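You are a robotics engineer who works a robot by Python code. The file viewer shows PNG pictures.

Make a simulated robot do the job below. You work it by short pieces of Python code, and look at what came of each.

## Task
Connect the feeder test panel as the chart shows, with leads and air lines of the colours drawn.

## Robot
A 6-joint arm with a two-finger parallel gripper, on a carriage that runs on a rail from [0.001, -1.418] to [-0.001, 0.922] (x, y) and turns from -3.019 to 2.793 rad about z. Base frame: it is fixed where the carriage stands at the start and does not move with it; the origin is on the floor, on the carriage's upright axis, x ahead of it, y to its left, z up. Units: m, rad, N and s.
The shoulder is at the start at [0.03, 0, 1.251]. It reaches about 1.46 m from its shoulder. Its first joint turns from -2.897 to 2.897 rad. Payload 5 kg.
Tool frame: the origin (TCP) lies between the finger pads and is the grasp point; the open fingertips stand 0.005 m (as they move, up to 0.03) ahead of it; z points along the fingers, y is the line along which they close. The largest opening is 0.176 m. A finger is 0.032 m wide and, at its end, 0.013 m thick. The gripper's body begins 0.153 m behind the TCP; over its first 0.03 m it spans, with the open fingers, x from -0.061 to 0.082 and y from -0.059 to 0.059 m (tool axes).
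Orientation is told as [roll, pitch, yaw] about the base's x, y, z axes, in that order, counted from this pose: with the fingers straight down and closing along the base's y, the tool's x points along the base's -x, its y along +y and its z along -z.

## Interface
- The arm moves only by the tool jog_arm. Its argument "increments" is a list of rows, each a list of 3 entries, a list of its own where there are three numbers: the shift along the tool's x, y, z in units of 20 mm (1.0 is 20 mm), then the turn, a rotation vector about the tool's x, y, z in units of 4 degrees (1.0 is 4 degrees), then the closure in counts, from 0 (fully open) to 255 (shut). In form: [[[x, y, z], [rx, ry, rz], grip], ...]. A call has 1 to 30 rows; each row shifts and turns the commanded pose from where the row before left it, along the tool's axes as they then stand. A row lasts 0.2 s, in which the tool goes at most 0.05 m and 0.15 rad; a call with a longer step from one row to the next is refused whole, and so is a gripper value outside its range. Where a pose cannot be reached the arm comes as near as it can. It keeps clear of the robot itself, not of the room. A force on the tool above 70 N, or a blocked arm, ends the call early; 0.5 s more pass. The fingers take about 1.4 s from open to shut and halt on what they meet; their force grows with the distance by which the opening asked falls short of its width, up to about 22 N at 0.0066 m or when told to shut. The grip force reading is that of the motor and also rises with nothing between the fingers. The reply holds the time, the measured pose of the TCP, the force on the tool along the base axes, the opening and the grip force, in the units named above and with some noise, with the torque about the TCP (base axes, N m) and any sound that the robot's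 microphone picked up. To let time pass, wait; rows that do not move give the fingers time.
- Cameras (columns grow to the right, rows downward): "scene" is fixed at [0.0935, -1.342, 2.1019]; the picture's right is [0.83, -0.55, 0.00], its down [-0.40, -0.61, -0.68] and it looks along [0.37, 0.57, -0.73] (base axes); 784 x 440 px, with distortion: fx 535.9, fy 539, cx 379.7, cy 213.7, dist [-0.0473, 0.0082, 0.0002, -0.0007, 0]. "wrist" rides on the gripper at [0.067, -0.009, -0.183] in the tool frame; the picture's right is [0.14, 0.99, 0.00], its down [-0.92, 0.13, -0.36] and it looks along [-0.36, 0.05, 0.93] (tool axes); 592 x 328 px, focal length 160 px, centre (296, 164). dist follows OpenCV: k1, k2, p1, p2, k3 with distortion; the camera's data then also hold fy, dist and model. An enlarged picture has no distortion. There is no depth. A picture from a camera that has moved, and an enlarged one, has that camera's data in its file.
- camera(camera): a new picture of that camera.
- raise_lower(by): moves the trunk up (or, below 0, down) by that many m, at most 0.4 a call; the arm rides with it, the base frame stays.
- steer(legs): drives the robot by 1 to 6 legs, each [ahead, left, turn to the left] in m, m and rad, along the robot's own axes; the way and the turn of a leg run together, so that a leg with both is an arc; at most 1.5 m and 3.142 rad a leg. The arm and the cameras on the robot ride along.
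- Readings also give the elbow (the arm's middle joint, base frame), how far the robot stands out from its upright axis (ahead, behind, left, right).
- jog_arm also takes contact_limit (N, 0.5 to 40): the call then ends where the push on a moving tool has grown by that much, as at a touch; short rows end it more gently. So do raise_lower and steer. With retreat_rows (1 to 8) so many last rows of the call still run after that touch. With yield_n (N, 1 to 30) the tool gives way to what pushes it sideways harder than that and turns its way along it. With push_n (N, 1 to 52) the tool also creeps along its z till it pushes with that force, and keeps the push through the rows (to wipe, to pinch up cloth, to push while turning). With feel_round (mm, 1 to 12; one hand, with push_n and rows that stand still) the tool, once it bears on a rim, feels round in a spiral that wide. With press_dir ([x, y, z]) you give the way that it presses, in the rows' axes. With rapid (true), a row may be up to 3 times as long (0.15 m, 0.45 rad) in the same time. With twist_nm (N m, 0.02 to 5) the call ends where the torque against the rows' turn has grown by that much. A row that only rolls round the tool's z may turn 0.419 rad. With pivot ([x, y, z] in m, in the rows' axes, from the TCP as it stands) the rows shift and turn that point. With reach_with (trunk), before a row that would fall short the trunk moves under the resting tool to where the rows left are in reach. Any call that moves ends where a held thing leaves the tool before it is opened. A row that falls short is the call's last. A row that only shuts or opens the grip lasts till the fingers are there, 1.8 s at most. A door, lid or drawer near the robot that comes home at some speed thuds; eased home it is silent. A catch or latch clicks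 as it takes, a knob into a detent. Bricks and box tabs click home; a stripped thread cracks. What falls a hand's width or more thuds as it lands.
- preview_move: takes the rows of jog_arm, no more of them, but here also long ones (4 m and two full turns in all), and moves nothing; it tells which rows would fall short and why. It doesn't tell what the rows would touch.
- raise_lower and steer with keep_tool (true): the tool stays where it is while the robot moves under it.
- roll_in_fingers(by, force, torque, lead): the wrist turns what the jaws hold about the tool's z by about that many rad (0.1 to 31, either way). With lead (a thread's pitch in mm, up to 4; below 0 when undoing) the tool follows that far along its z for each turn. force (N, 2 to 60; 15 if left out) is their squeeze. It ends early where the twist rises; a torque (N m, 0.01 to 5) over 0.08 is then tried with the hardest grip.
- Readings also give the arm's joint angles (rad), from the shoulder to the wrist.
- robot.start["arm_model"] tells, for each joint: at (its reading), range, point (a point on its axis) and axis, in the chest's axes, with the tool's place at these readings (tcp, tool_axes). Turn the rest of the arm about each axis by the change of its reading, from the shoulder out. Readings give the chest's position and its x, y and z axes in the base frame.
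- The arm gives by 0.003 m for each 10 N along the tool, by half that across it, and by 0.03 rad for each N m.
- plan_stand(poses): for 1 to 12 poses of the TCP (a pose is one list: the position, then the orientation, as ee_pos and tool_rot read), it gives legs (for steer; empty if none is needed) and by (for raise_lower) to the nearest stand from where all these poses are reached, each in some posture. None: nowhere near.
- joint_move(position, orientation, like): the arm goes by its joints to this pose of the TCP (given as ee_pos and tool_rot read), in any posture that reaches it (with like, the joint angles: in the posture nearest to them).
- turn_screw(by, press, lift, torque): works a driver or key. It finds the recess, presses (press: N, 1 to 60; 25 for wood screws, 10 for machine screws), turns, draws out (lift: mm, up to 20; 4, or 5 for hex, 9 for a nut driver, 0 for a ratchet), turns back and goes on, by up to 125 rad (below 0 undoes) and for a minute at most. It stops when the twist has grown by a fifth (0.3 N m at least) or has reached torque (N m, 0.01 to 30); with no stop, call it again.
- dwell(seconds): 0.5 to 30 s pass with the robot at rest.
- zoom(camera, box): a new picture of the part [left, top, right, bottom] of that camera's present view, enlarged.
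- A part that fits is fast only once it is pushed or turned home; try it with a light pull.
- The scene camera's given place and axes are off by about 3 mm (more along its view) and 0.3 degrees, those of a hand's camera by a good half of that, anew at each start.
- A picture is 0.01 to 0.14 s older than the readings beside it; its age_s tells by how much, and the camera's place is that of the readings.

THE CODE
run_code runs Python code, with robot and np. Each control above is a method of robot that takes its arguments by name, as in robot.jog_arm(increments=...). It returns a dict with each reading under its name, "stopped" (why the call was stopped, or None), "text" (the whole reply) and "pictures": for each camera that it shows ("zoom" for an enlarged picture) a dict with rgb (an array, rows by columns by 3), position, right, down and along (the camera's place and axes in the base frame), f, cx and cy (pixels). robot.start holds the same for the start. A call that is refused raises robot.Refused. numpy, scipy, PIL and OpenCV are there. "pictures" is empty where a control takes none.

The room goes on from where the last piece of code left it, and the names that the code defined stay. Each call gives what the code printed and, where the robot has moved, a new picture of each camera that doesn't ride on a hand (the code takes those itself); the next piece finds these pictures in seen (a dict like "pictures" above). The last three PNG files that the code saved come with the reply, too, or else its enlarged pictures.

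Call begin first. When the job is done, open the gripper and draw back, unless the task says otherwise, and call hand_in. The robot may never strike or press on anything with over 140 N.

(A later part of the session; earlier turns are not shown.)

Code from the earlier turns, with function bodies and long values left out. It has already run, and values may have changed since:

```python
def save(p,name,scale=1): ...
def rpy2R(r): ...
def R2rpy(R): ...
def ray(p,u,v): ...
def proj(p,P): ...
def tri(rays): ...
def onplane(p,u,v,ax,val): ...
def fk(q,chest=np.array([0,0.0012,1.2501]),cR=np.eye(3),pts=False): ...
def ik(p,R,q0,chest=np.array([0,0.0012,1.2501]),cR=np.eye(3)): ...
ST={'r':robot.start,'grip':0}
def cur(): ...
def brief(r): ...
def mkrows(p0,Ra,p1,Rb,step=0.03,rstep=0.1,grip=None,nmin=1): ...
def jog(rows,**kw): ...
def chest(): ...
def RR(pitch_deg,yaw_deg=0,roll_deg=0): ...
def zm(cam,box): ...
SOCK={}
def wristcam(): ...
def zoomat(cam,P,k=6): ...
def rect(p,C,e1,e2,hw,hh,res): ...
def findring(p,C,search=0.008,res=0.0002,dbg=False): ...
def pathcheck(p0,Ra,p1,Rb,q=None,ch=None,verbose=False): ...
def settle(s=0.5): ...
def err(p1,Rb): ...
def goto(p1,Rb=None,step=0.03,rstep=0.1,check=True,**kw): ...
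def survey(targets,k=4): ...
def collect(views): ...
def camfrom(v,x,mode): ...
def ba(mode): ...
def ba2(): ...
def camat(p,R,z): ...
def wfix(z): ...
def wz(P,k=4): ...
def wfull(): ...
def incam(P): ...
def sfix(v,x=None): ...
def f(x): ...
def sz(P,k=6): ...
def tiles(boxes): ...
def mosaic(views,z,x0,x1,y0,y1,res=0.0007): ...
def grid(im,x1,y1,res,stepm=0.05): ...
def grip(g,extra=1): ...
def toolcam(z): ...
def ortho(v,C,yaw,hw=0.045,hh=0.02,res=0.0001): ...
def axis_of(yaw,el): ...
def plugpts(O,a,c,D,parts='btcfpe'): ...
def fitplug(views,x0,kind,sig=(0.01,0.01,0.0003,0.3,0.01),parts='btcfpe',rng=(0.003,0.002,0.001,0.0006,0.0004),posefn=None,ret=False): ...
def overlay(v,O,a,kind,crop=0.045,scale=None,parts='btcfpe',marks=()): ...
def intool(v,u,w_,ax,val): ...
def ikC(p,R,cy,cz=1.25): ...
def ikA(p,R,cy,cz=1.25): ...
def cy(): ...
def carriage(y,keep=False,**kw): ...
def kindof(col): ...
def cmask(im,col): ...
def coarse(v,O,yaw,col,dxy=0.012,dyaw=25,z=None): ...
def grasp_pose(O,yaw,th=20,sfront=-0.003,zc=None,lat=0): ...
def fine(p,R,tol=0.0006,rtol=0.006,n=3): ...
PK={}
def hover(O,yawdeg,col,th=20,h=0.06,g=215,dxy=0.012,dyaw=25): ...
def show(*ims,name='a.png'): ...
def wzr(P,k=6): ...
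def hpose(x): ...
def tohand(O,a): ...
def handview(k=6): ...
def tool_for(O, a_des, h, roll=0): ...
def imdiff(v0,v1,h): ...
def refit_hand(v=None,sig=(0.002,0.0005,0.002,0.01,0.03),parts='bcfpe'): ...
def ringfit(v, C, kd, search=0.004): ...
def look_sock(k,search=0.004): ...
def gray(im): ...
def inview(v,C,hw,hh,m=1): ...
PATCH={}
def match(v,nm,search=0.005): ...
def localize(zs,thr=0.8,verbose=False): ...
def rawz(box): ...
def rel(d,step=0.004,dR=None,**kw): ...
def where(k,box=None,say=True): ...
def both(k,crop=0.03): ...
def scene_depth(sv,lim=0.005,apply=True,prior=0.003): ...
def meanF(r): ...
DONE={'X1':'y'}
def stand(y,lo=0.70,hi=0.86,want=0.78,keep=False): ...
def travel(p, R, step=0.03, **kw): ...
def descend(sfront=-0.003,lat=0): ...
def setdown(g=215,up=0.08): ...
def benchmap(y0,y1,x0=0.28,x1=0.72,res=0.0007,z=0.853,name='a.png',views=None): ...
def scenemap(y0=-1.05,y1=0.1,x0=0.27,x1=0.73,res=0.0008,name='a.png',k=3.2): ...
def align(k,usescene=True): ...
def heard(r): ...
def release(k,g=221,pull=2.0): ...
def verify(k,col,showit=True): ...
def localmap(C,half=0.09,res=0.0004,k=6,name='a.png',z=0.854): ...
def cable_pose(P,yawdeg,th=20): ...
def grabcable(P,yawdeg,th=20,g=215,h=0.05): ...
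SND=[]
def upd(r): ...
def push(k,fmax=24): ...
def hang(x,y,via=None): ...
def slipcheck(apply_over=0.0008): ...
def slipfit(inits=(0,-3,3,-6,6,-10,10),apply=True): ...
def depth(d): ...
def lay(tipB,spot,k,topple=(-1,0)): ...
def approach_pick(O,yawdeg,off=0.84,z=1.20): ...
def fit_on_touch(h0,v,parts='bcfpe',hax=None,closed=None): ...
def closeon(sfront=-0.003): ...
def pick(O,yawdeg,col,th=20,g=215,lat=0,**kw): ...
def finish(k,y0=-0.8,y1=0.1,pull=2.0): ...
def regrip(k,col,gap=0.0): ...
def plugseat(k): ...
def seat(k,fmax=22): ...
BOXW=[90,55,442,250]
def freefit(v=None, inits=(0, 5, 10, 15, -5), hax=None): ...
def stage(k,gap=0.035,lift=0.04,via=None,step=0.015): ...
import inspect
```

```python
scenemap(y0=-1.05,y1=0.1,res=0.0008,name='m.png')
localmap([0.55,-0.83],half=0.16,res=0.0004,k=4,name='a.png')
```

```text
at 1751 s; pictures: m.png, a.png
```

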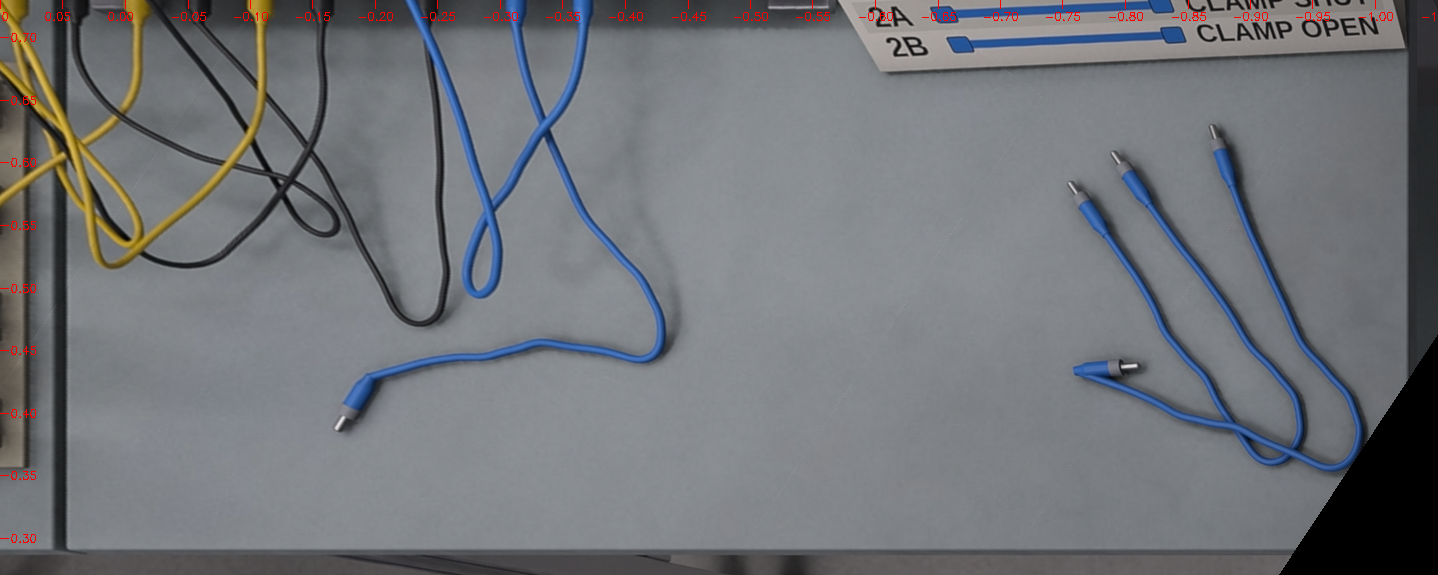

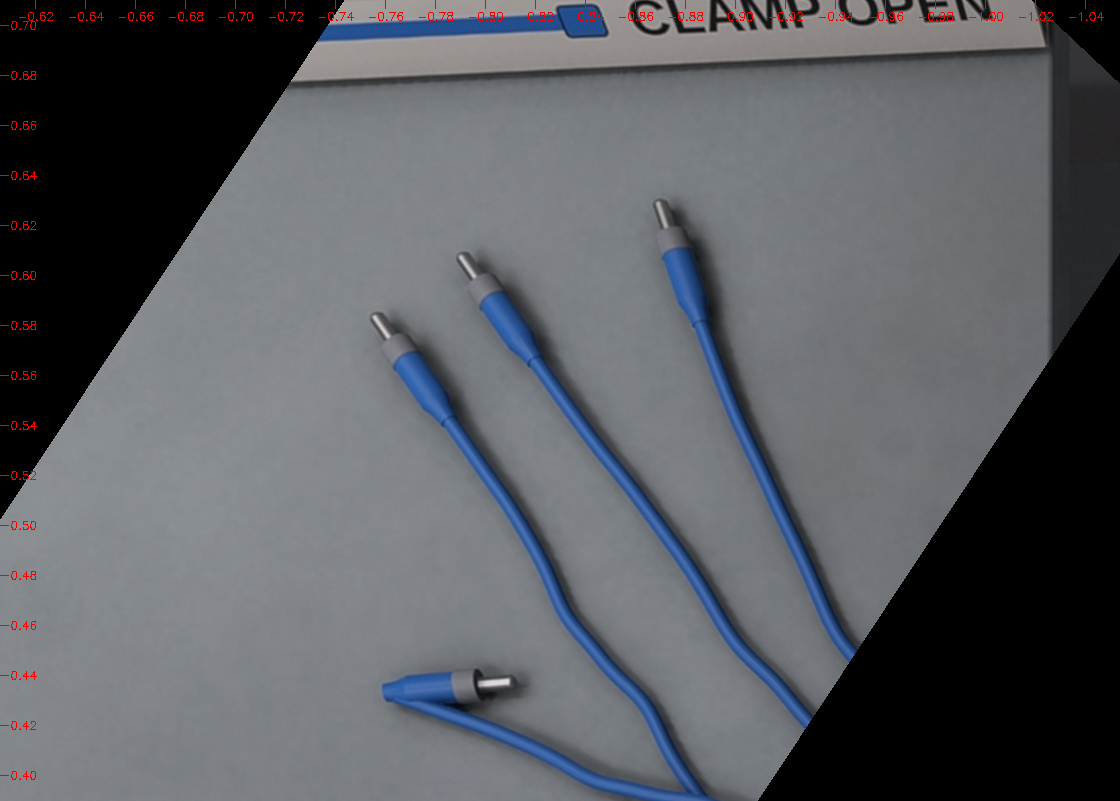

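```python
O=(0.618,-0.872)
approach_pick(O,15,off=0.84,z=1.2)
print(pick(O,15,'b'))
```

```text
stand 0.84 [1.084, 0.883, 0.0, 1.117, 0.389, 1.094, -1.524]
plug [ 0.6166 -0.8754  0.8539] yaw 18.9 el -0.2 score 0.98 {'rms': 0.09255532692575538, 'n': 66, 'N': 69}
refit [ 0.6183 -0.8747  0.8538] [19.1 -0.2] {'rms': 0.009105536415953727, 'n': 65, 'N': 69}
down True [ 0.1 -0.9  1. ] [0.31, -0.08, 0.14]
open: front corner -1.6 lateral -0.1 side -0.3 {'rms': 0.007386247971255019, 'n': 62, 'N': 69}
closed 0.0118 21.7 [-0.17, 0.37, 0.21]
in hand [-0.0166  0.0007  0.0358] [-0.  20.2] front corner -2.9 {'rms': 0.05816114087526554, 'n': 41, 'N': 45}
True
at 1771 s; pictures: scene, p.png
```

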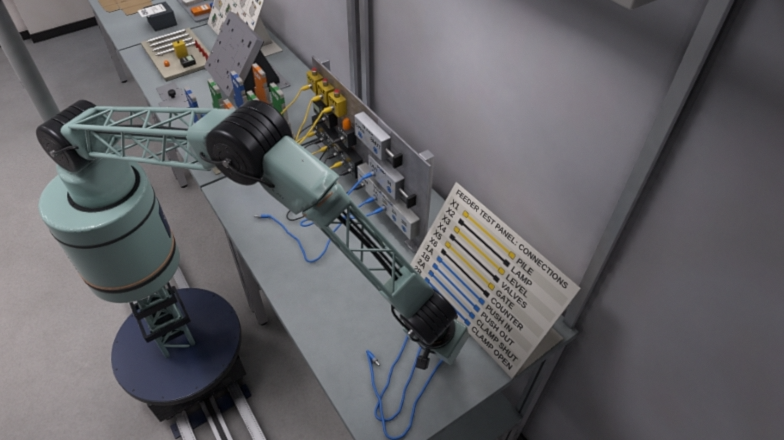

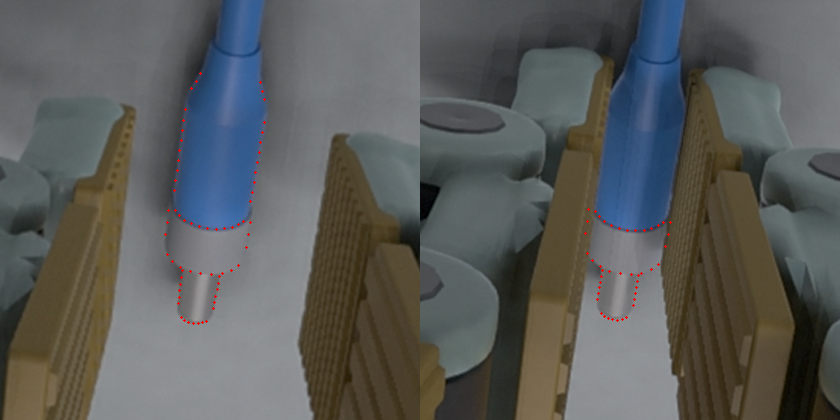

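```python
print(cy())
s1,w=hang(0.52,-0.84,via=[[0.56,-0.87,1.08]])
brief(ST['r'])
```

```text
-0.0411
t=1787.8 p=[0.5165, -0.8364, 1.461] rot=[0.001, -0.352, -0.001] F=[-0.8, 0.2, -0.5] T=[0.05, -0.04, -0.01] w=0.0118 gf=21.5 stop=None ['mean force: [-0.03, -0.15, -0.41]']
at 1788 s; pictures: scene, a.png
```

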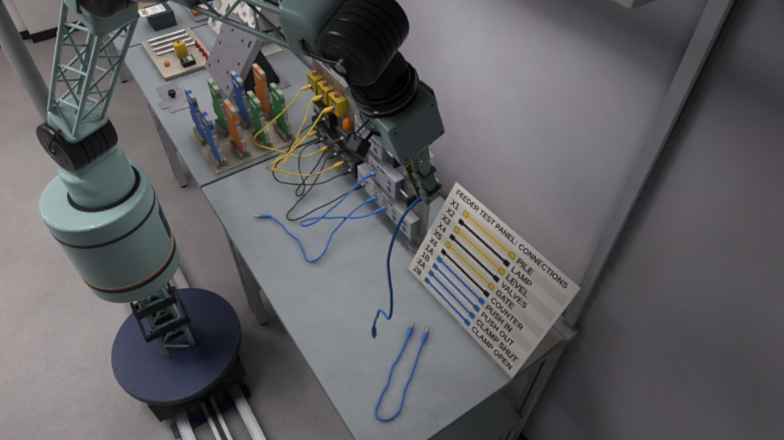

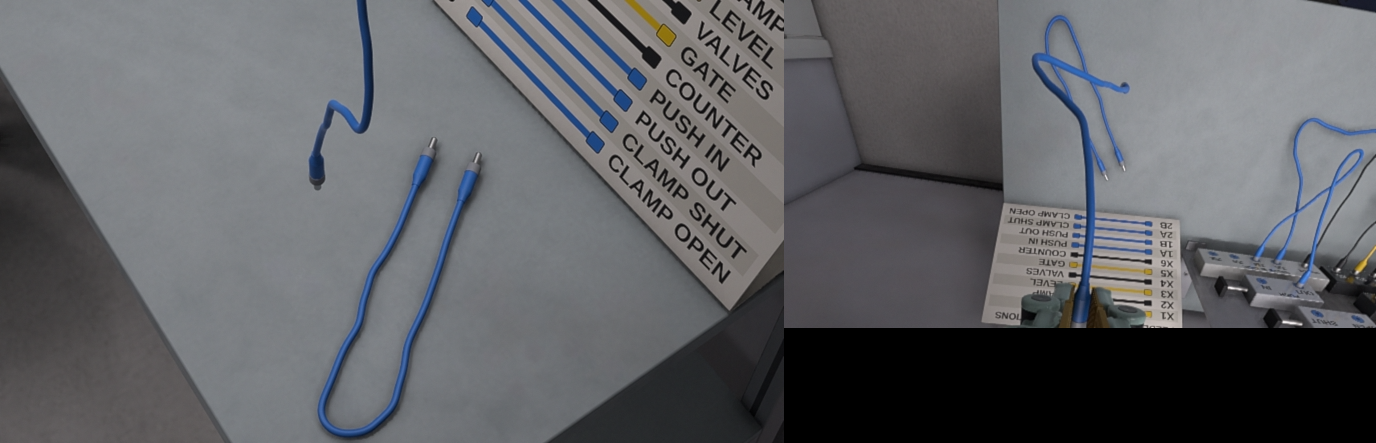

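```python
tipB,e=tri([ray(s1,318,188),ray(w,1125-784,92)]); print(tipB,e)
if np.max(e)<0.008 and 0.86<tipB[2]<1.05:
    lay(tipB,[0.365,-0.70],'2A',topple=(0.85,0.5))
    print(stage('2A',lift=0,step=0.01))
    scenemap(y0=-1.05,y1=-0.1,res=0.0008,name='m.png')
```

```text
[ 0.4375 -0.7946  0.9654] [0.002114565067468022, 0.002114565067468016]
2A tip-sock mm [-35.3    0.53   1.68] axis [0. 3.] n=3 rms=0.04 d=[-0.3   0.31  0.75]
slip: along 0.07 lat -0.02 ang [-0.4 -0.2] tip [-0.11 -0.23 -0.11] {'rms': 0.06600862754764217, 'n': 40, 'N': 45}
2A tip-sock mm [-11.88   0.1   -0.43] axis [0. 3.] n=4 rms=0.05 d=[ 0.42 -0.31  0.65]
2A tip-sock mm [-4.66 -0.12 -0.24] axis [0. 3.] n=4 rms=0.03 d=[-1.26 -0.03 -0.15]
depth fix mm -1.6 per edge [np.float64(-1.2), np.float64(1.8), np.float64(-2.3)] score [3.3 2.5 4.1]
True
at 1829 s; pictures: scene, a.png, m.png
```

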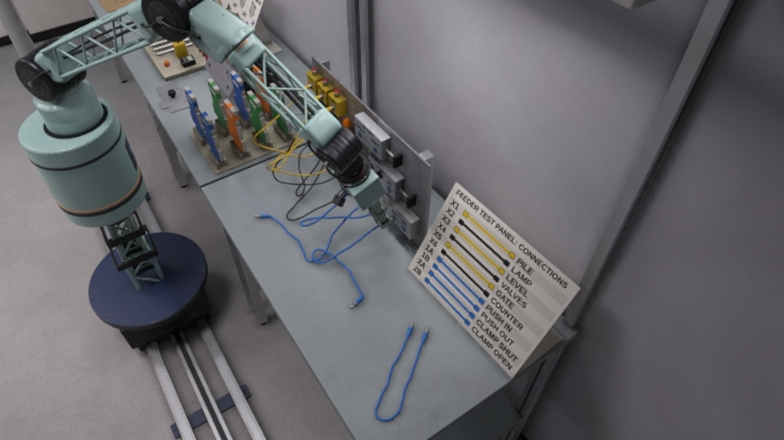

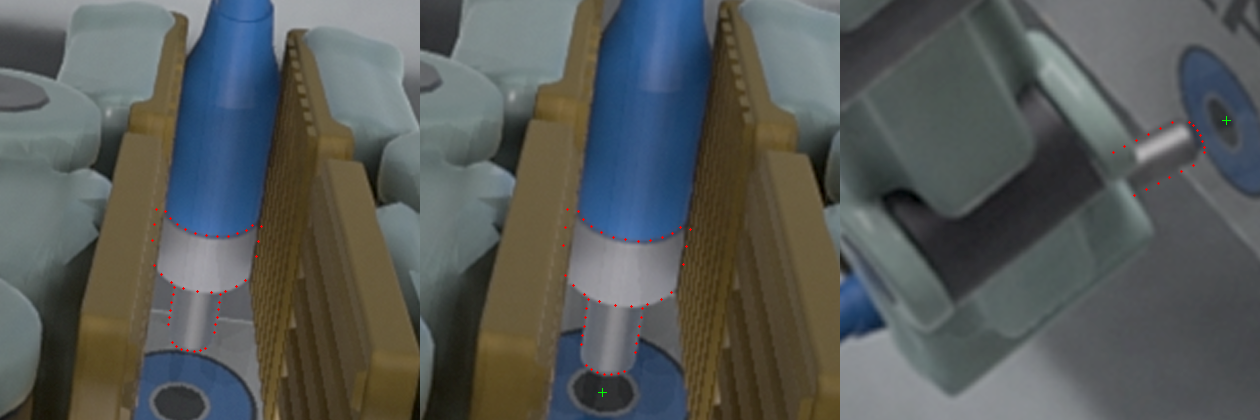

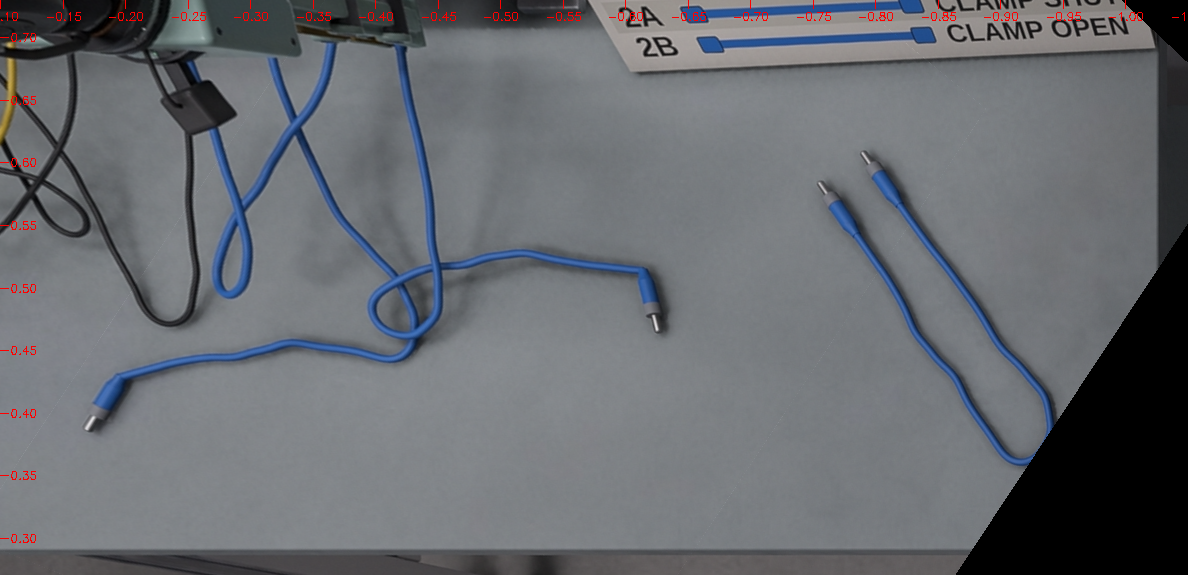

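```python
finish('2A',y0=-1.05,y1=-0.1); print(SND[-3:])
```

```text
2A tip-sock mm [-2.56  0.32  0.03] axis [0. 3.] n=4 rms=0.03 d=[0.94 1.1  1.01]
2A tip-sock mm [ 7.14  0.1  -0.  ] axis [-2. -1.] n=3 rms=0.01 d=[ 0.15 -0.12 -0.06]
push False [-3.08 -0.51 -2.51]
   >> 1838.8 heard: snap
2A tip-sock mm [15.16  0.02  0.11] axis [ -2. -12.] n=4 rms=0.06 d=[-0.13 -0.17 -0.19]
forces [[-5.8, -1.3, -1.9], [-9.1, 0.4, 0.2], [-10.6, -0.7, -1.9], [-9.5, -0.9, 0.3], [-16.8, 0.8, -1.3]]
pushed True
2A tip-sock mm [15.26  0.3   0.37] axis [-1.  5.] n=4 rms=0.04 d=[-0.   -0.25 -0.24]
pull test [-2.4, 1.1, 5.1]
2A seat mm [-0.1  0.1 -0. ] [-0.5 -0.1] {'rms': 0.08362483331926168, 'n': 35, 'N': 35} 6
released True
[(1672.7, 'heard: snap'), (1738.9, 'heard: snap'), (1838.8, 'heard: snap')]
at 1852 s; pictures: scene, a.png, m.png
```

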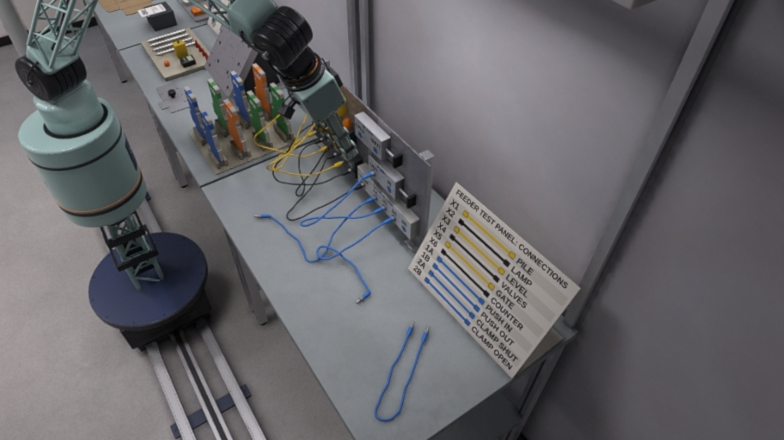

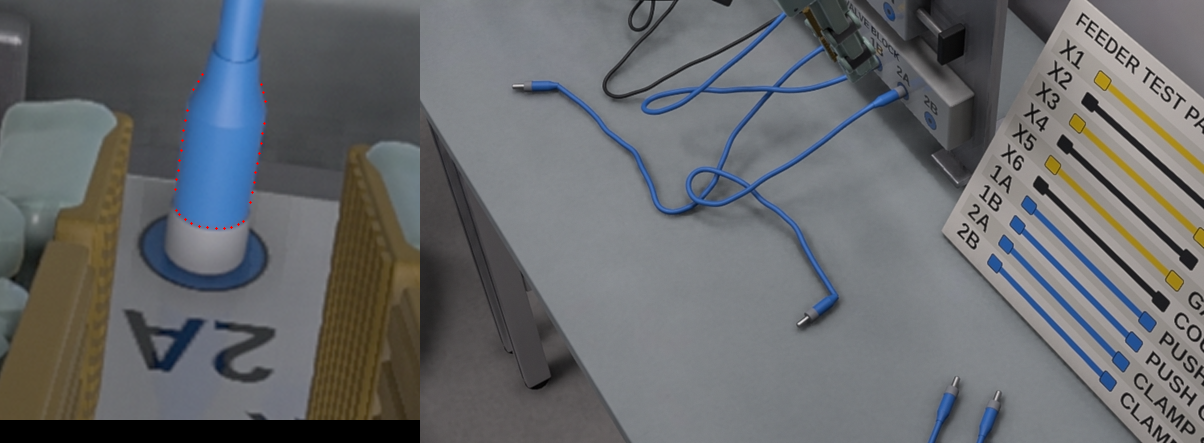

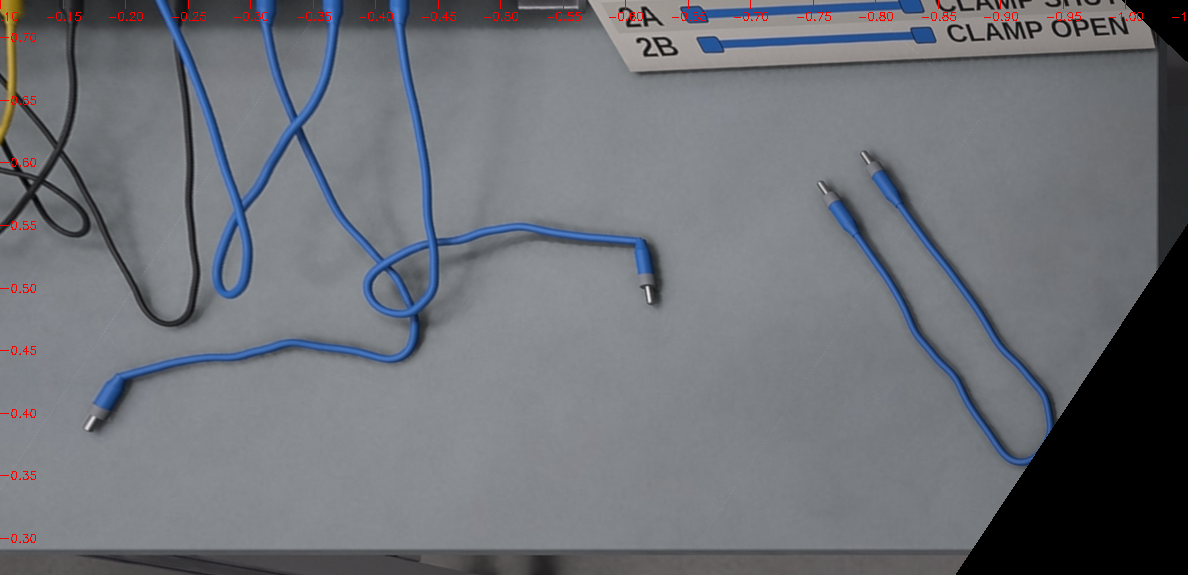

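```python
print({k:v.round(4) for k,v in SOCK.items()})
save(wfull(),'a.png')
```

```text
{'2B': array([ 0.7083, -0.5299,  0.9344]), '2A': array([ 0.7083, -0.4799,  0.9345]), '1B': array([ 0.7083, -0.43  ,  0.9344]), '1A': array([ 0.7083, -0.38  ,  0.9344]), 'VALVES': array([ 0.7083, -0.3121,  0.9345]), 'X6': array([ 0.7083, -0.2343,  0.9345]), 'X5': array([ 0.7083, -0.1883,  0.9345]), 'X4': array([ 0.7083, -0.1424,  0.9345]), 'X3': array([ 0.7083, -0.0964,  0.9344]), 'X2': array([ 0.7083, -0.0504,  0.9345]), 'X1': array([ 0.7083, -0.0045,  0.9345]), 'IN': array([ 0.7083, -0.452 ,  1.0293]), 'OUT': array([ 0.7083, -0.3721,  1.0293]), 'SHUT': array([ 0.7083, -0.3821,  1.1242]), 'OPEN': array([ 0.7083, -0.3021,  1.1242]), 'COUNTER': array([ 0.7083, -0.0824,  1.0393]), 'LEVEL': array([ 0.7083, -0.0075,  1.1243]), 'PILE': array([ 0.7083, -0.0774,  1.1243]), 'GATE': array([ 0.7083, -0.1474,  1.1242]), 'LAMP': array([ 0.7083, -0.1974,  1.0393])}
at 1852 s; pictures: a.png
```

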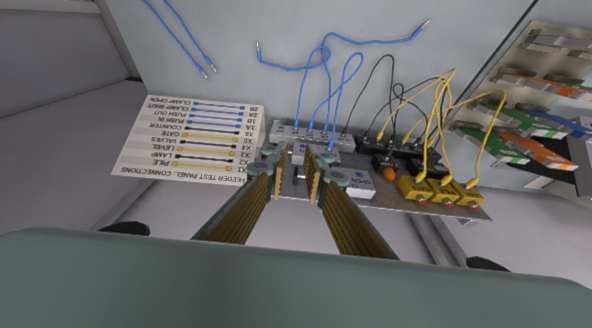

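```python
print({k:v[0].round(3).tolist() for k,v in PATCH.items()}); print(BOXW)
z=wfix(zm('wrist',[230,10,450,132])); s=sz([0.50,-0.45,0.87],4)
show(z['rgb'],s['rgb'],name='a.png')
```

```text
{'2Br': [0.708, -0.53, 0.934], '2Bl': [0.708, -0.53, 0.958], '2Ar': [0.708, -0.48, 0.934], '2Al': [0.708, -0.48, 0.958], '1Br': [0.708, -0.43, 0.934], '1Bl': [0.708, -0.43, 0.958], '1Ar': [0.708, -0.38, 0.934], '1Al': [0.708, -0.38, 0.958], 'VALVESr': [0.708, -0.312, 0.934], 'VALVESl': [0.708, -0.312, 0.958], 'X6r': [0.708, -0.234, 0.934], 'X6l': [0.708, -0.234, 0.958], 'X5r': [0.708, -0.188, 0.934], 'X5l': [0.708, -0.188, 0.958], 'X4r': [0.708, -0.142, 0.934], 'X4l': [0.708, -0.142, 0.958], 'X3r': [0.708, -0.096, 0.934], 'X3l': [0.708, -0.096, 0.958], 'X2r': [0.708, -0.05, 0.935], 'X2l': [0.708, -0.05, 0.958], 'X1r': [0.708, -0.004, 0.934], 'X1l': [0.708, -0.004, 0.958], 'INr': [0.708, -0.452, 1.029], 'INl': [0.708, -0.452, 1.053], 'OUTr': [0.708, -0.372, 1.029], 'OUTl': [0.708, -0.372, 1.053], 'SHUTr': [0.708, -0.382, 1.124], 'SHUTl': [0.708, -0.382, 1.148], 'OPENr': [0.708, -0.302, 1.124], 'OPENl': [0.708, -0.302, 1.148], 'COUNTERr': [0.708, -0.082, 1.039], 'COUNTERl': [0.708, -0.082, 1.063], 'LEVELr': [0.708, -0.008, 1.124], 'LEVELl': [0.708, -0.008, 1.148], 'PILEr': [0.708, -0.077, 1.124], 'PILEl': [0.708, -0.077, 1.148], 'GATEr': [0.708, -0.147, 1.124], 'GATEl': [0.708, -0.147, 1.148], 'LAMPr': [0.708, -0.197, 1.039], 'LAMPl': [0.708, -0.197, 1.063], 'SB1': [0.708, -0.095, 0.975], 'SB2': [0.708, -0.142, 0.975], 'VB1': [0.708, -0.39, 0.975], 'VB2': [0.708, -0.44, 0.975]}
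[90, 55, 442, 250]
at 1852 s; pictures: a.png
```

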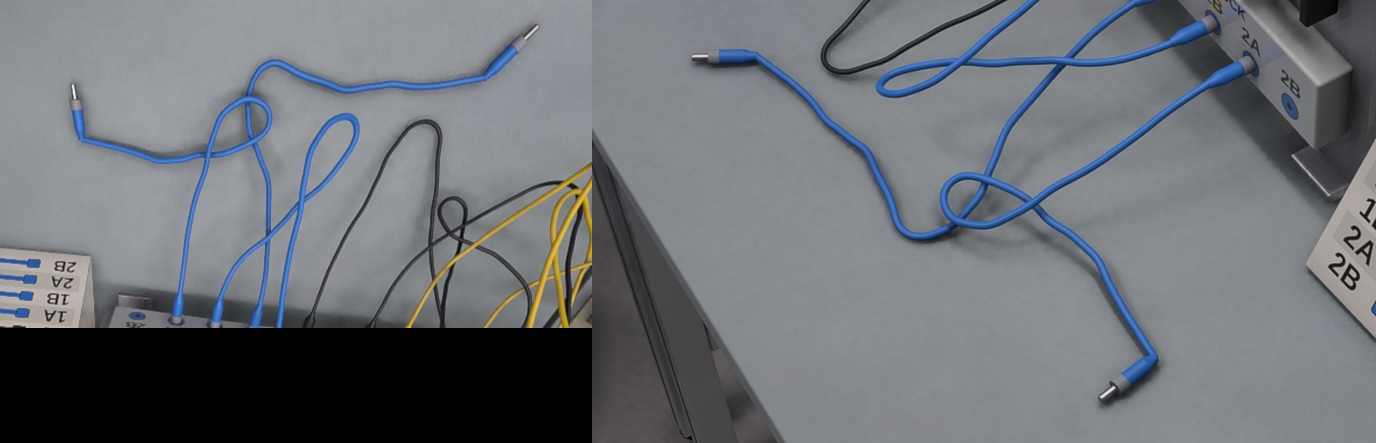

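```python
localmap([0.41,-0.19],half=0.08,res=0.0003,k=6,name='a.png')
O=(0.395,-0.174)
approach_pick(O,-212,off=0.88,z=1.25)
```

```text
stand 0.88 [1.086, 1.054, 0.0, 0.63, -0.182, 1.761, 2.602]
at 1866 s; pictures: scene, a.png
```

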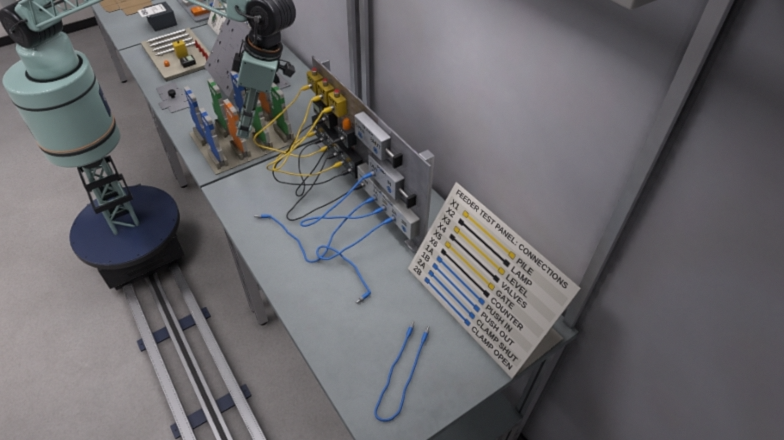

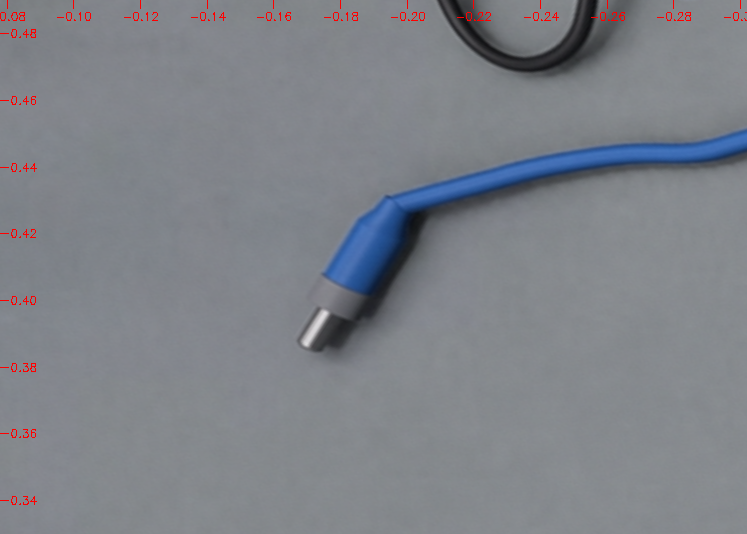

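```python
print(pick((0.398,-0.177),-210,'b')); print(ST['r']['joint angles'])
```

```text
plug [ 0.3957 -0.1806  0.8538] yaw -212.1 el -0.5 score 0.97 {'rms': 0.09142420298852842, 'n': 67, 'N': 69}
refit [ 0.3952 -0.179   0.8536] [-212.1   -0.8] {'rms': 0.06563115266426897, 'n': 67, 'N': 69}
down True [ 0.3 -2.6  1.9] [0.35, -0.33, 0.53]
open: front corner -2.2 lateral -0.3 side 0.3 {'rms': 0.056866708075638234, 'n': 64, 'N': 69}
closed 0.0119 21.5 [0.29, -0.24, 0.93]
in hand [-0.0159  0.0009  0.0355] [ 0.1 20.3] front corner -2.1 {'rms': 0.15277833882443634, 'n': 42, 'N': 45}
True
[1.093, 1.278, 0.0, 0.824, -0.176, 1.344, 2.674]
at 1877 s; pictures: scene, p.png
```

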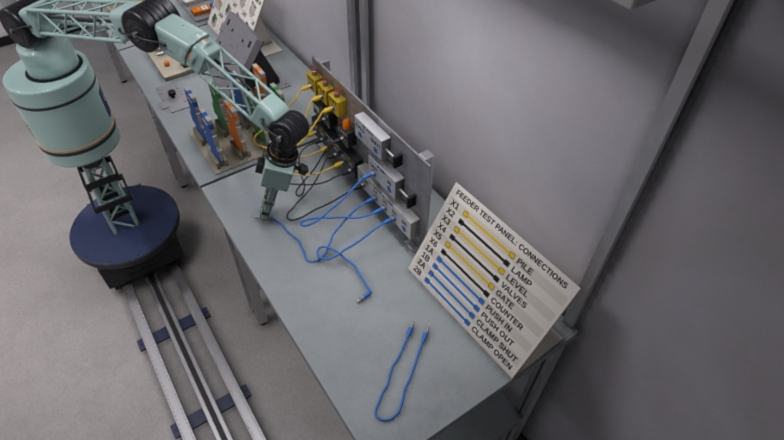

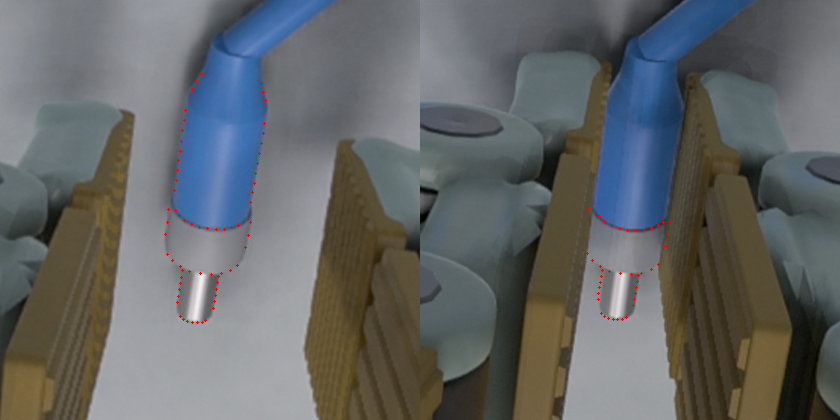

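```python
hk=PK['h'].copy()
im=freefit(inits=(0,3,6,-3)); print('before',hk,'after',PK['h'])
rel([0,0,0.08],step=0.008)
p,R=cur(); goto([0.39,p[1]-0.02,1.06],RR(20,-200),step=0.012)
carriage(cy()-0.13)
p,R=cur(); goto([0.38,p[1],1.10],RR(20,-150),step=0.012)
carriage(cy()-0.16)
p,R=cur(); goto([0.44,-0.47,1.13],RR(20,-80),step=0.012)
goto([0.52,-0.47,1.12],RR(20,0),step=0.012); r=settle(); brief(r); print(cy())
show(im,sz([0.52,-0.42,0.96],3)['rgb'],name='a.png')
```

```text
0 [-0.25  0.04] [0.3 1.7] {'rms': 0.11873003075633999, 'n': 48, 'N': 51} 30.0
3 [-0.25  0.05] [0.3 1.8] {'rms': 0.12229101340764553, 'n': 48, 'N': 51} 30.0
6 [-0.25  0.05] [0.3 1.8] {'rms': 0.12347380924928397, 'n': 48, 'N': 51} 30.0
-3 [-0.24  0.04] [0.3 1.7] {'rms': 0.11730089114916423, 'n': 48, 'N': 51} 30.0
[-0.0156  0.001   0.0354  0.0046  0.3785] front corner -0.0020326834883267948
before [-0.0159  0.0009  0.0355  0.0016  0.3552] after [-0.0156  0.001   0.0354  0.0046  0.3785]
t=1894.7 p=[0.5176, -0.4699, 1.1189] rot=[0.007, -0.341, 0.002] F=[-0.2, 1.0, -0.9] T=[0.02, -0.01, 0.03] w=0.0119 gf=21.9 stop=None ['mean force: [-0.44, 0.23, -0.09]']
0.4074
at 1895 s; pictures: scene, a.png
```

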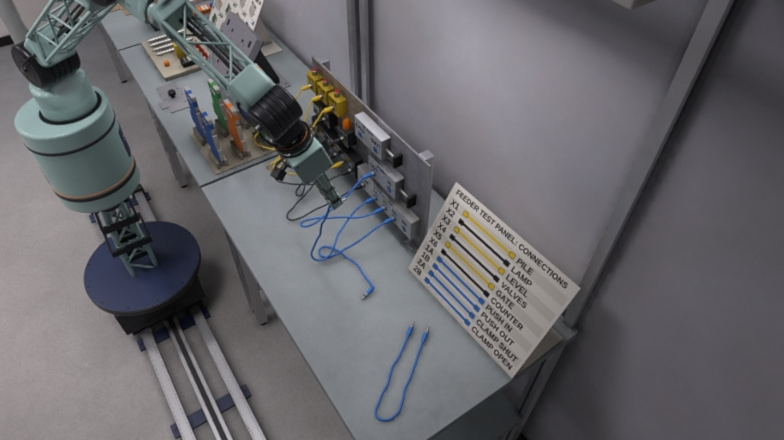

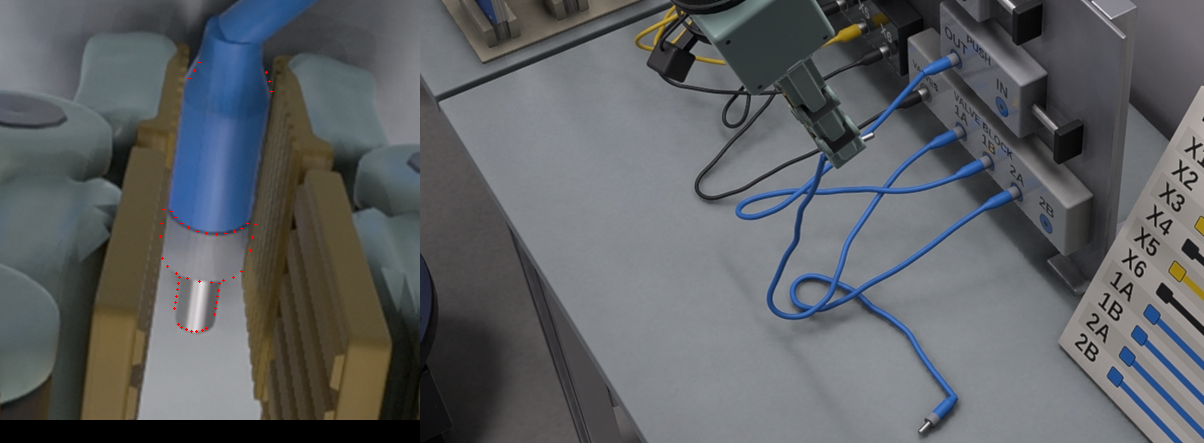

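```python
s=sz([0.50,-0.43,0.88],6); w=wfix(zm('wrist',[210,0,400,105])); show(s['rgb'],w['rgb'],name='a.png')
```

```text
at 1895 s; pictures: a.png
```

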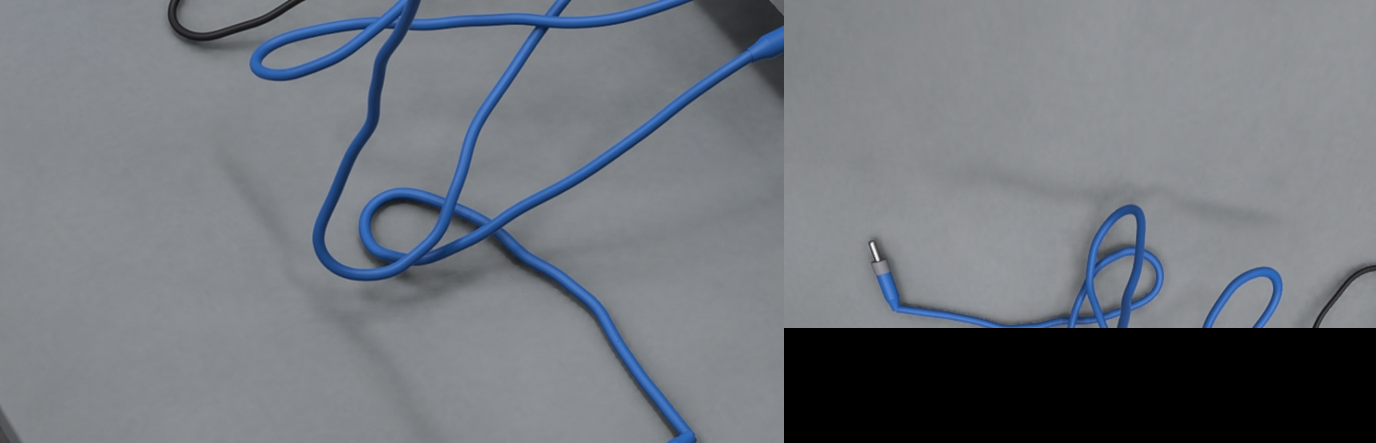

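```python
print(stage('IN',lift=0,step=0.01)); print(cy()-cur()[0][1])
```

```text
IN tip-sock mm [-33.94  -0.26   0.62] axis [1. 1.] n=7 rms=0.05 d=[ 0.31 -0.45 -0.52]
slip: along -0.54 lat -0.38 ang [-0.4 -1.6] tip [ 0.15 -0.62 -1.11] {'rms': 0.06017610505563636, 'n': 44, 'N': 45}
IN tip-sock mm [-12.55  -0.46  -0.37] axis [1. 3.] n=9 rms=0.05 d=[-0.45 -0.27 -0.38]
IN tip-sock mm [-4.24  0.76 -0.45] axis [2. 1.] n=9 rms=0.05 d=[ 0.23 -0.56  0.44]
depth fix mm 1.7 per edge [np.float64(-5.0), np.float64(2.6), np.float64(-1.6)] score [1.8 5.8 2.4]
True
0.8096
at 1905 s; pictures: scene, a.png
```

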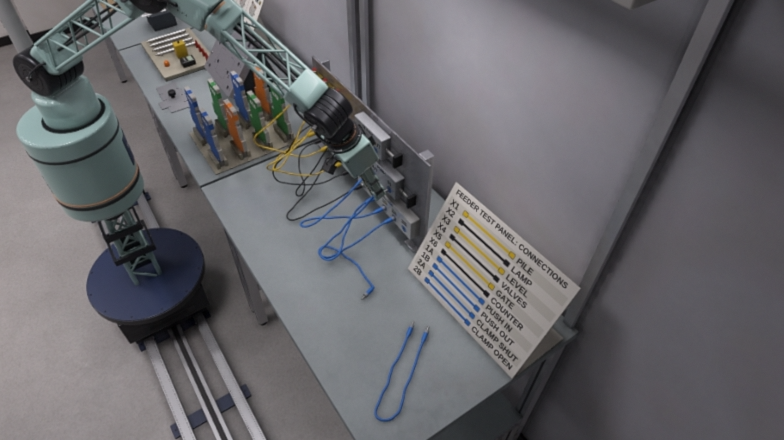

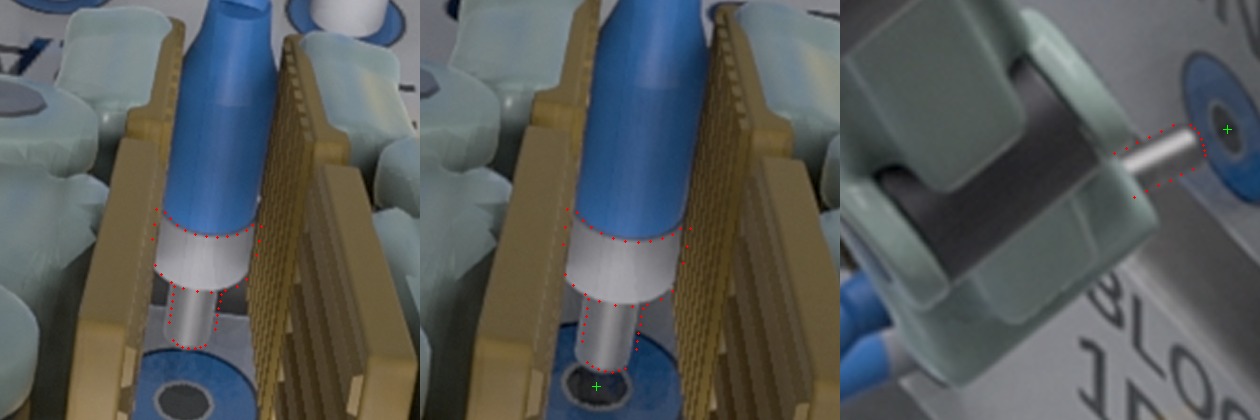

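```python
im=slipfit(inits=(0,-2,2,-4)); print(PK['h'])
e,ax,info=where('IN'); rel([-e[0]-0.005,-e[1],-e[2]],step=0.003); settle()
e,ax,info=where('IN'); a,b=both('IN'); scene_depth(PK['last'][1],apply=False); PK['e']=e; show(im,a,b)
```

```text
0 [-0.42 -0.38] [-0.2 -1. ] {'rms': 0.06552047278885756, 'n': 50, 'N': 51} 31.7
-2 [-0.44 -0.38] [-0.2 -1.2] {'rms': 0.06676980178440935, 'n': 50, 'N': 51} 31.7
2 [-0.42 -0.38] [-0.2 -1. ] {'rms': 0.06389298132199075, 'n': 50, 'N': 51} 31.7
-4 [-0.45 -0.38] [-0.2 -1.3] {'rms': 0.06242205321017429, 'n': 50, 'N': 51} 31.7
[-0.0154  0.0005  0.0349  0.0007  0.3558]
IN tip-sock mm [-4.7   0.25  0.28] axis [-2. 23.] n=9 rms=0.05 d=[ 0.23 -0.56  0.45]
IN tip-sock mm [-5.3  -0.57  0.26] axis [-2. 23.] n=9 rms=0.05 d=[-0.28  0.03 -0.48]
depth fix mm 2.1 per edge [np.float64(-5.0), np.float64(2.9), np.float64(-1.4)] score [1.6 5.9 2.1]
at 1906 s; pictures: scene, a.png
```

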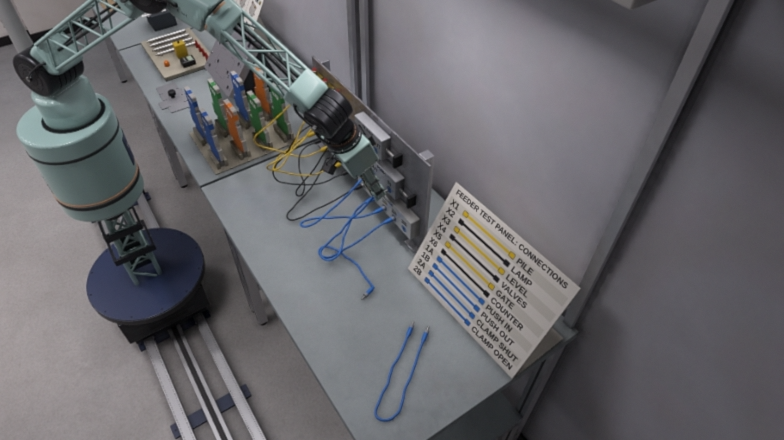

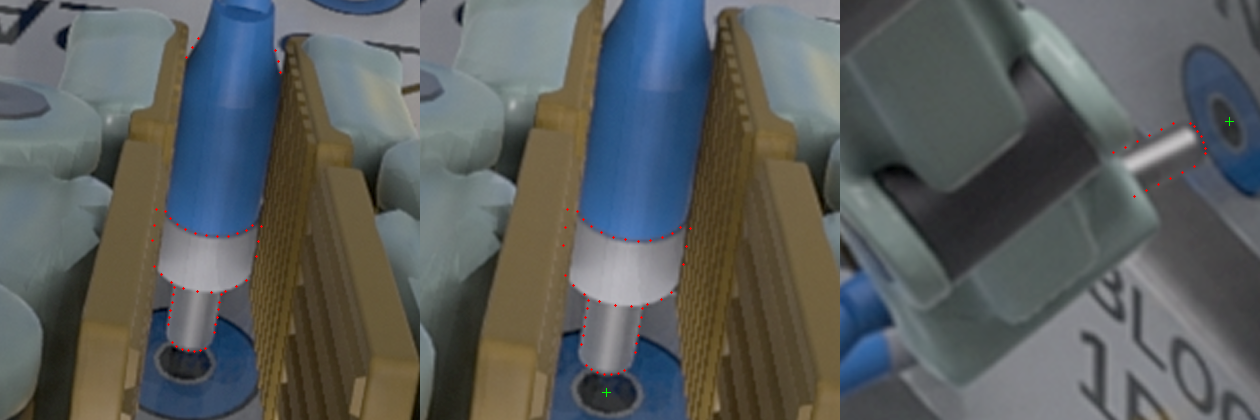

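```python
depth(0.0007)
PK['e']=where('IN')[0]
finish('IN',y0=-1.05,y1=-0.1); print(SND[-2:])
```

```text
IN tip-sock mm [-4.81 -0.55 -0.25] axis [-2. 23.] n=9 rms=0.05 d=[-0.27  0.03 -0.48]
IN tip-sock mm [-1.58  0.11  0.3 ] axis [-2. 24.] n=9 rms=0.06 d=[ 0.75 -0.24 -1.55]
IN tip-sock mm [-1.63  0.1   0.3 ] axis [-2. 24.] n=9 rms=0.07 d=[ 0.7  -0.26 -1.55]
IN tip-sock mm [ 5.27  0.22 -0.72] axis [-2. 20.] n=9 rms=0.04 d=[-0.19 -0.07  0.21]
push False [-4.47  0.46  0.53]
   >> 1915.6 heard: snap
IN tip-sock mm [14.25 -0.34 -0.84] axis [-2. 14.] n=10 rms=0.04 d=[0.74 1.19 0.51]
forces [[-5.9, 0.8, 1.4], [-9.7, 1.0, -0.2], [-12.3, 1.3, 0.1], [-12.1, 1.1, 1.8]]
pushed True
IN tip-sock mm [14.3  -0.16 -0.75] axis [-2. 25.] n=10 rms=0.04 d=[0.79 1.21 0.44]
pull test [-3.9, -0.6, 3.6]
IN seat mm [-0.7  0.1 -0. ] [0. 0.] {'rms': 0.08085283603665684, 'n': 35, 'N': 35} 14
released True
[(1838.8, 'heard: snap'), (1915.6, 'heard: snap')]
at 1927 s; pictures: scene, a.png, m.png
```

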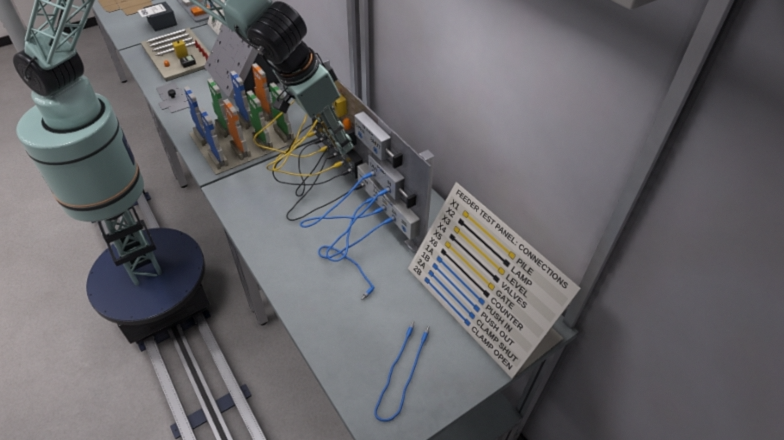

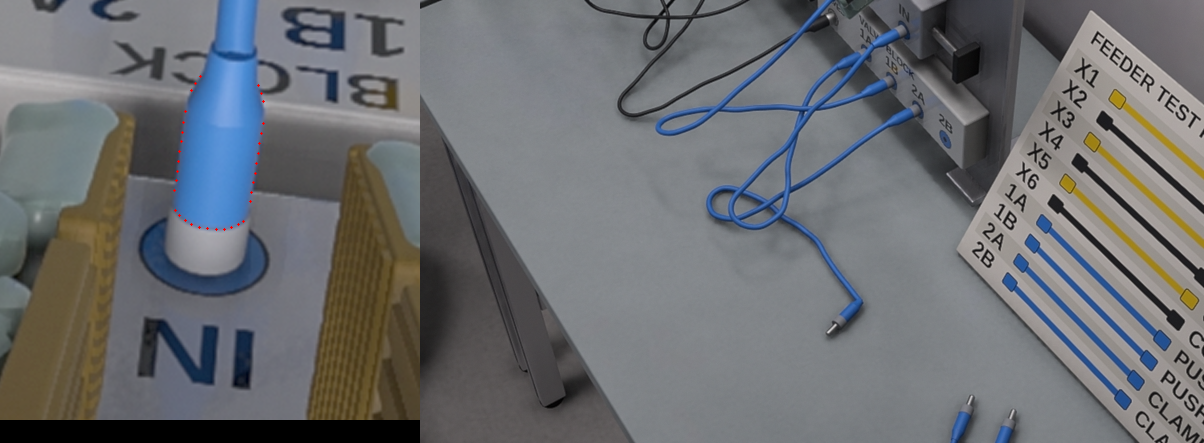

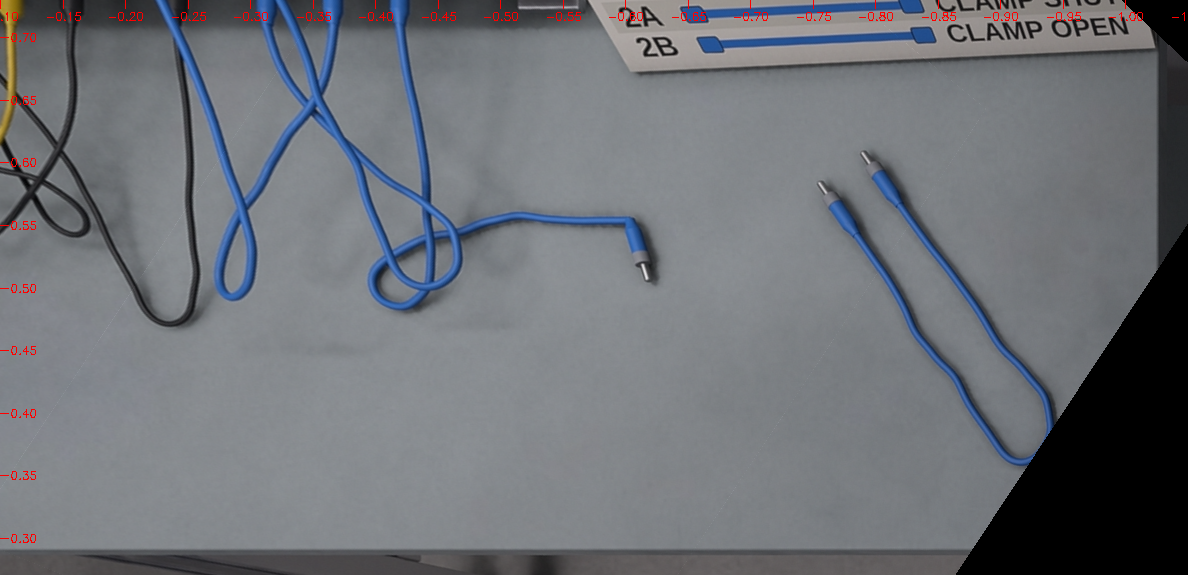

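```python
regrip('IN','b',gap=0.0007)
s0,i0,_=plugseat('IN'); print('seat before',s0,_)
n0=len(SND)
for i in range(8):
    rel([0.002,0,0],step=0.001); r2=settle(); F=meanF(r2); s,i1,hh=plugseat('IN'); print(F.round(1),'seat',s,'hand',hh,r2['wrist_torque'])
    if F[0]<-18: break
    lat=np.array([0,F[1],F[2]])
    if np.linalg.norm(lat)>4: rel(np.clip(lat*0.00012,-0.0007,0.0007))
print(SND[n0:]); show(i0,i1)
```

```text
13 [ 0.0128  0.0004 -0.0317]
stopped None
IN tip-sock mm [13.45 -0.74  0.81] axis [ 1. -1.] n=10 rms=0.05 d=[-0.63  0.28  0.37]
IN tip-sock mm [13.15  0.68 -0.15] axis [ 1. -1.] n=10 rms=0.03 d=[-1.43  0.02  0.2 ]
0.0121 [-0.19, 0.09, 0.15]
IN tip-sock mm [13.1   0.66 -0.2 ] axis [ 1. -1.] n=9 rms=0.03 d=[-1.49 -0.02  0.25]
seat before -0.81 -0.89
[-3.7 -0.1 -0.2] seat -0.67 hand -0.8 [-0.02, 0.13, 0.04]
[-9.7  1.3  1.4] seat -0.39 hand -0.54 [0.03, 0.25, 0.04]
[-12.5   1.3  -0.1] seat -0.28 hand -0.56 [0.04, 0.37, 0.06]
[-17.5   0.5   1.5] seat -0.05 hand -0.18 [0.0, 0.46, 0.06]
[-18.7   0.    1.6] seat -0.09 hand 1.35 [0.02, 0.48, 0.03]
[]
at 1944 s; pictures: scene, a.png
```

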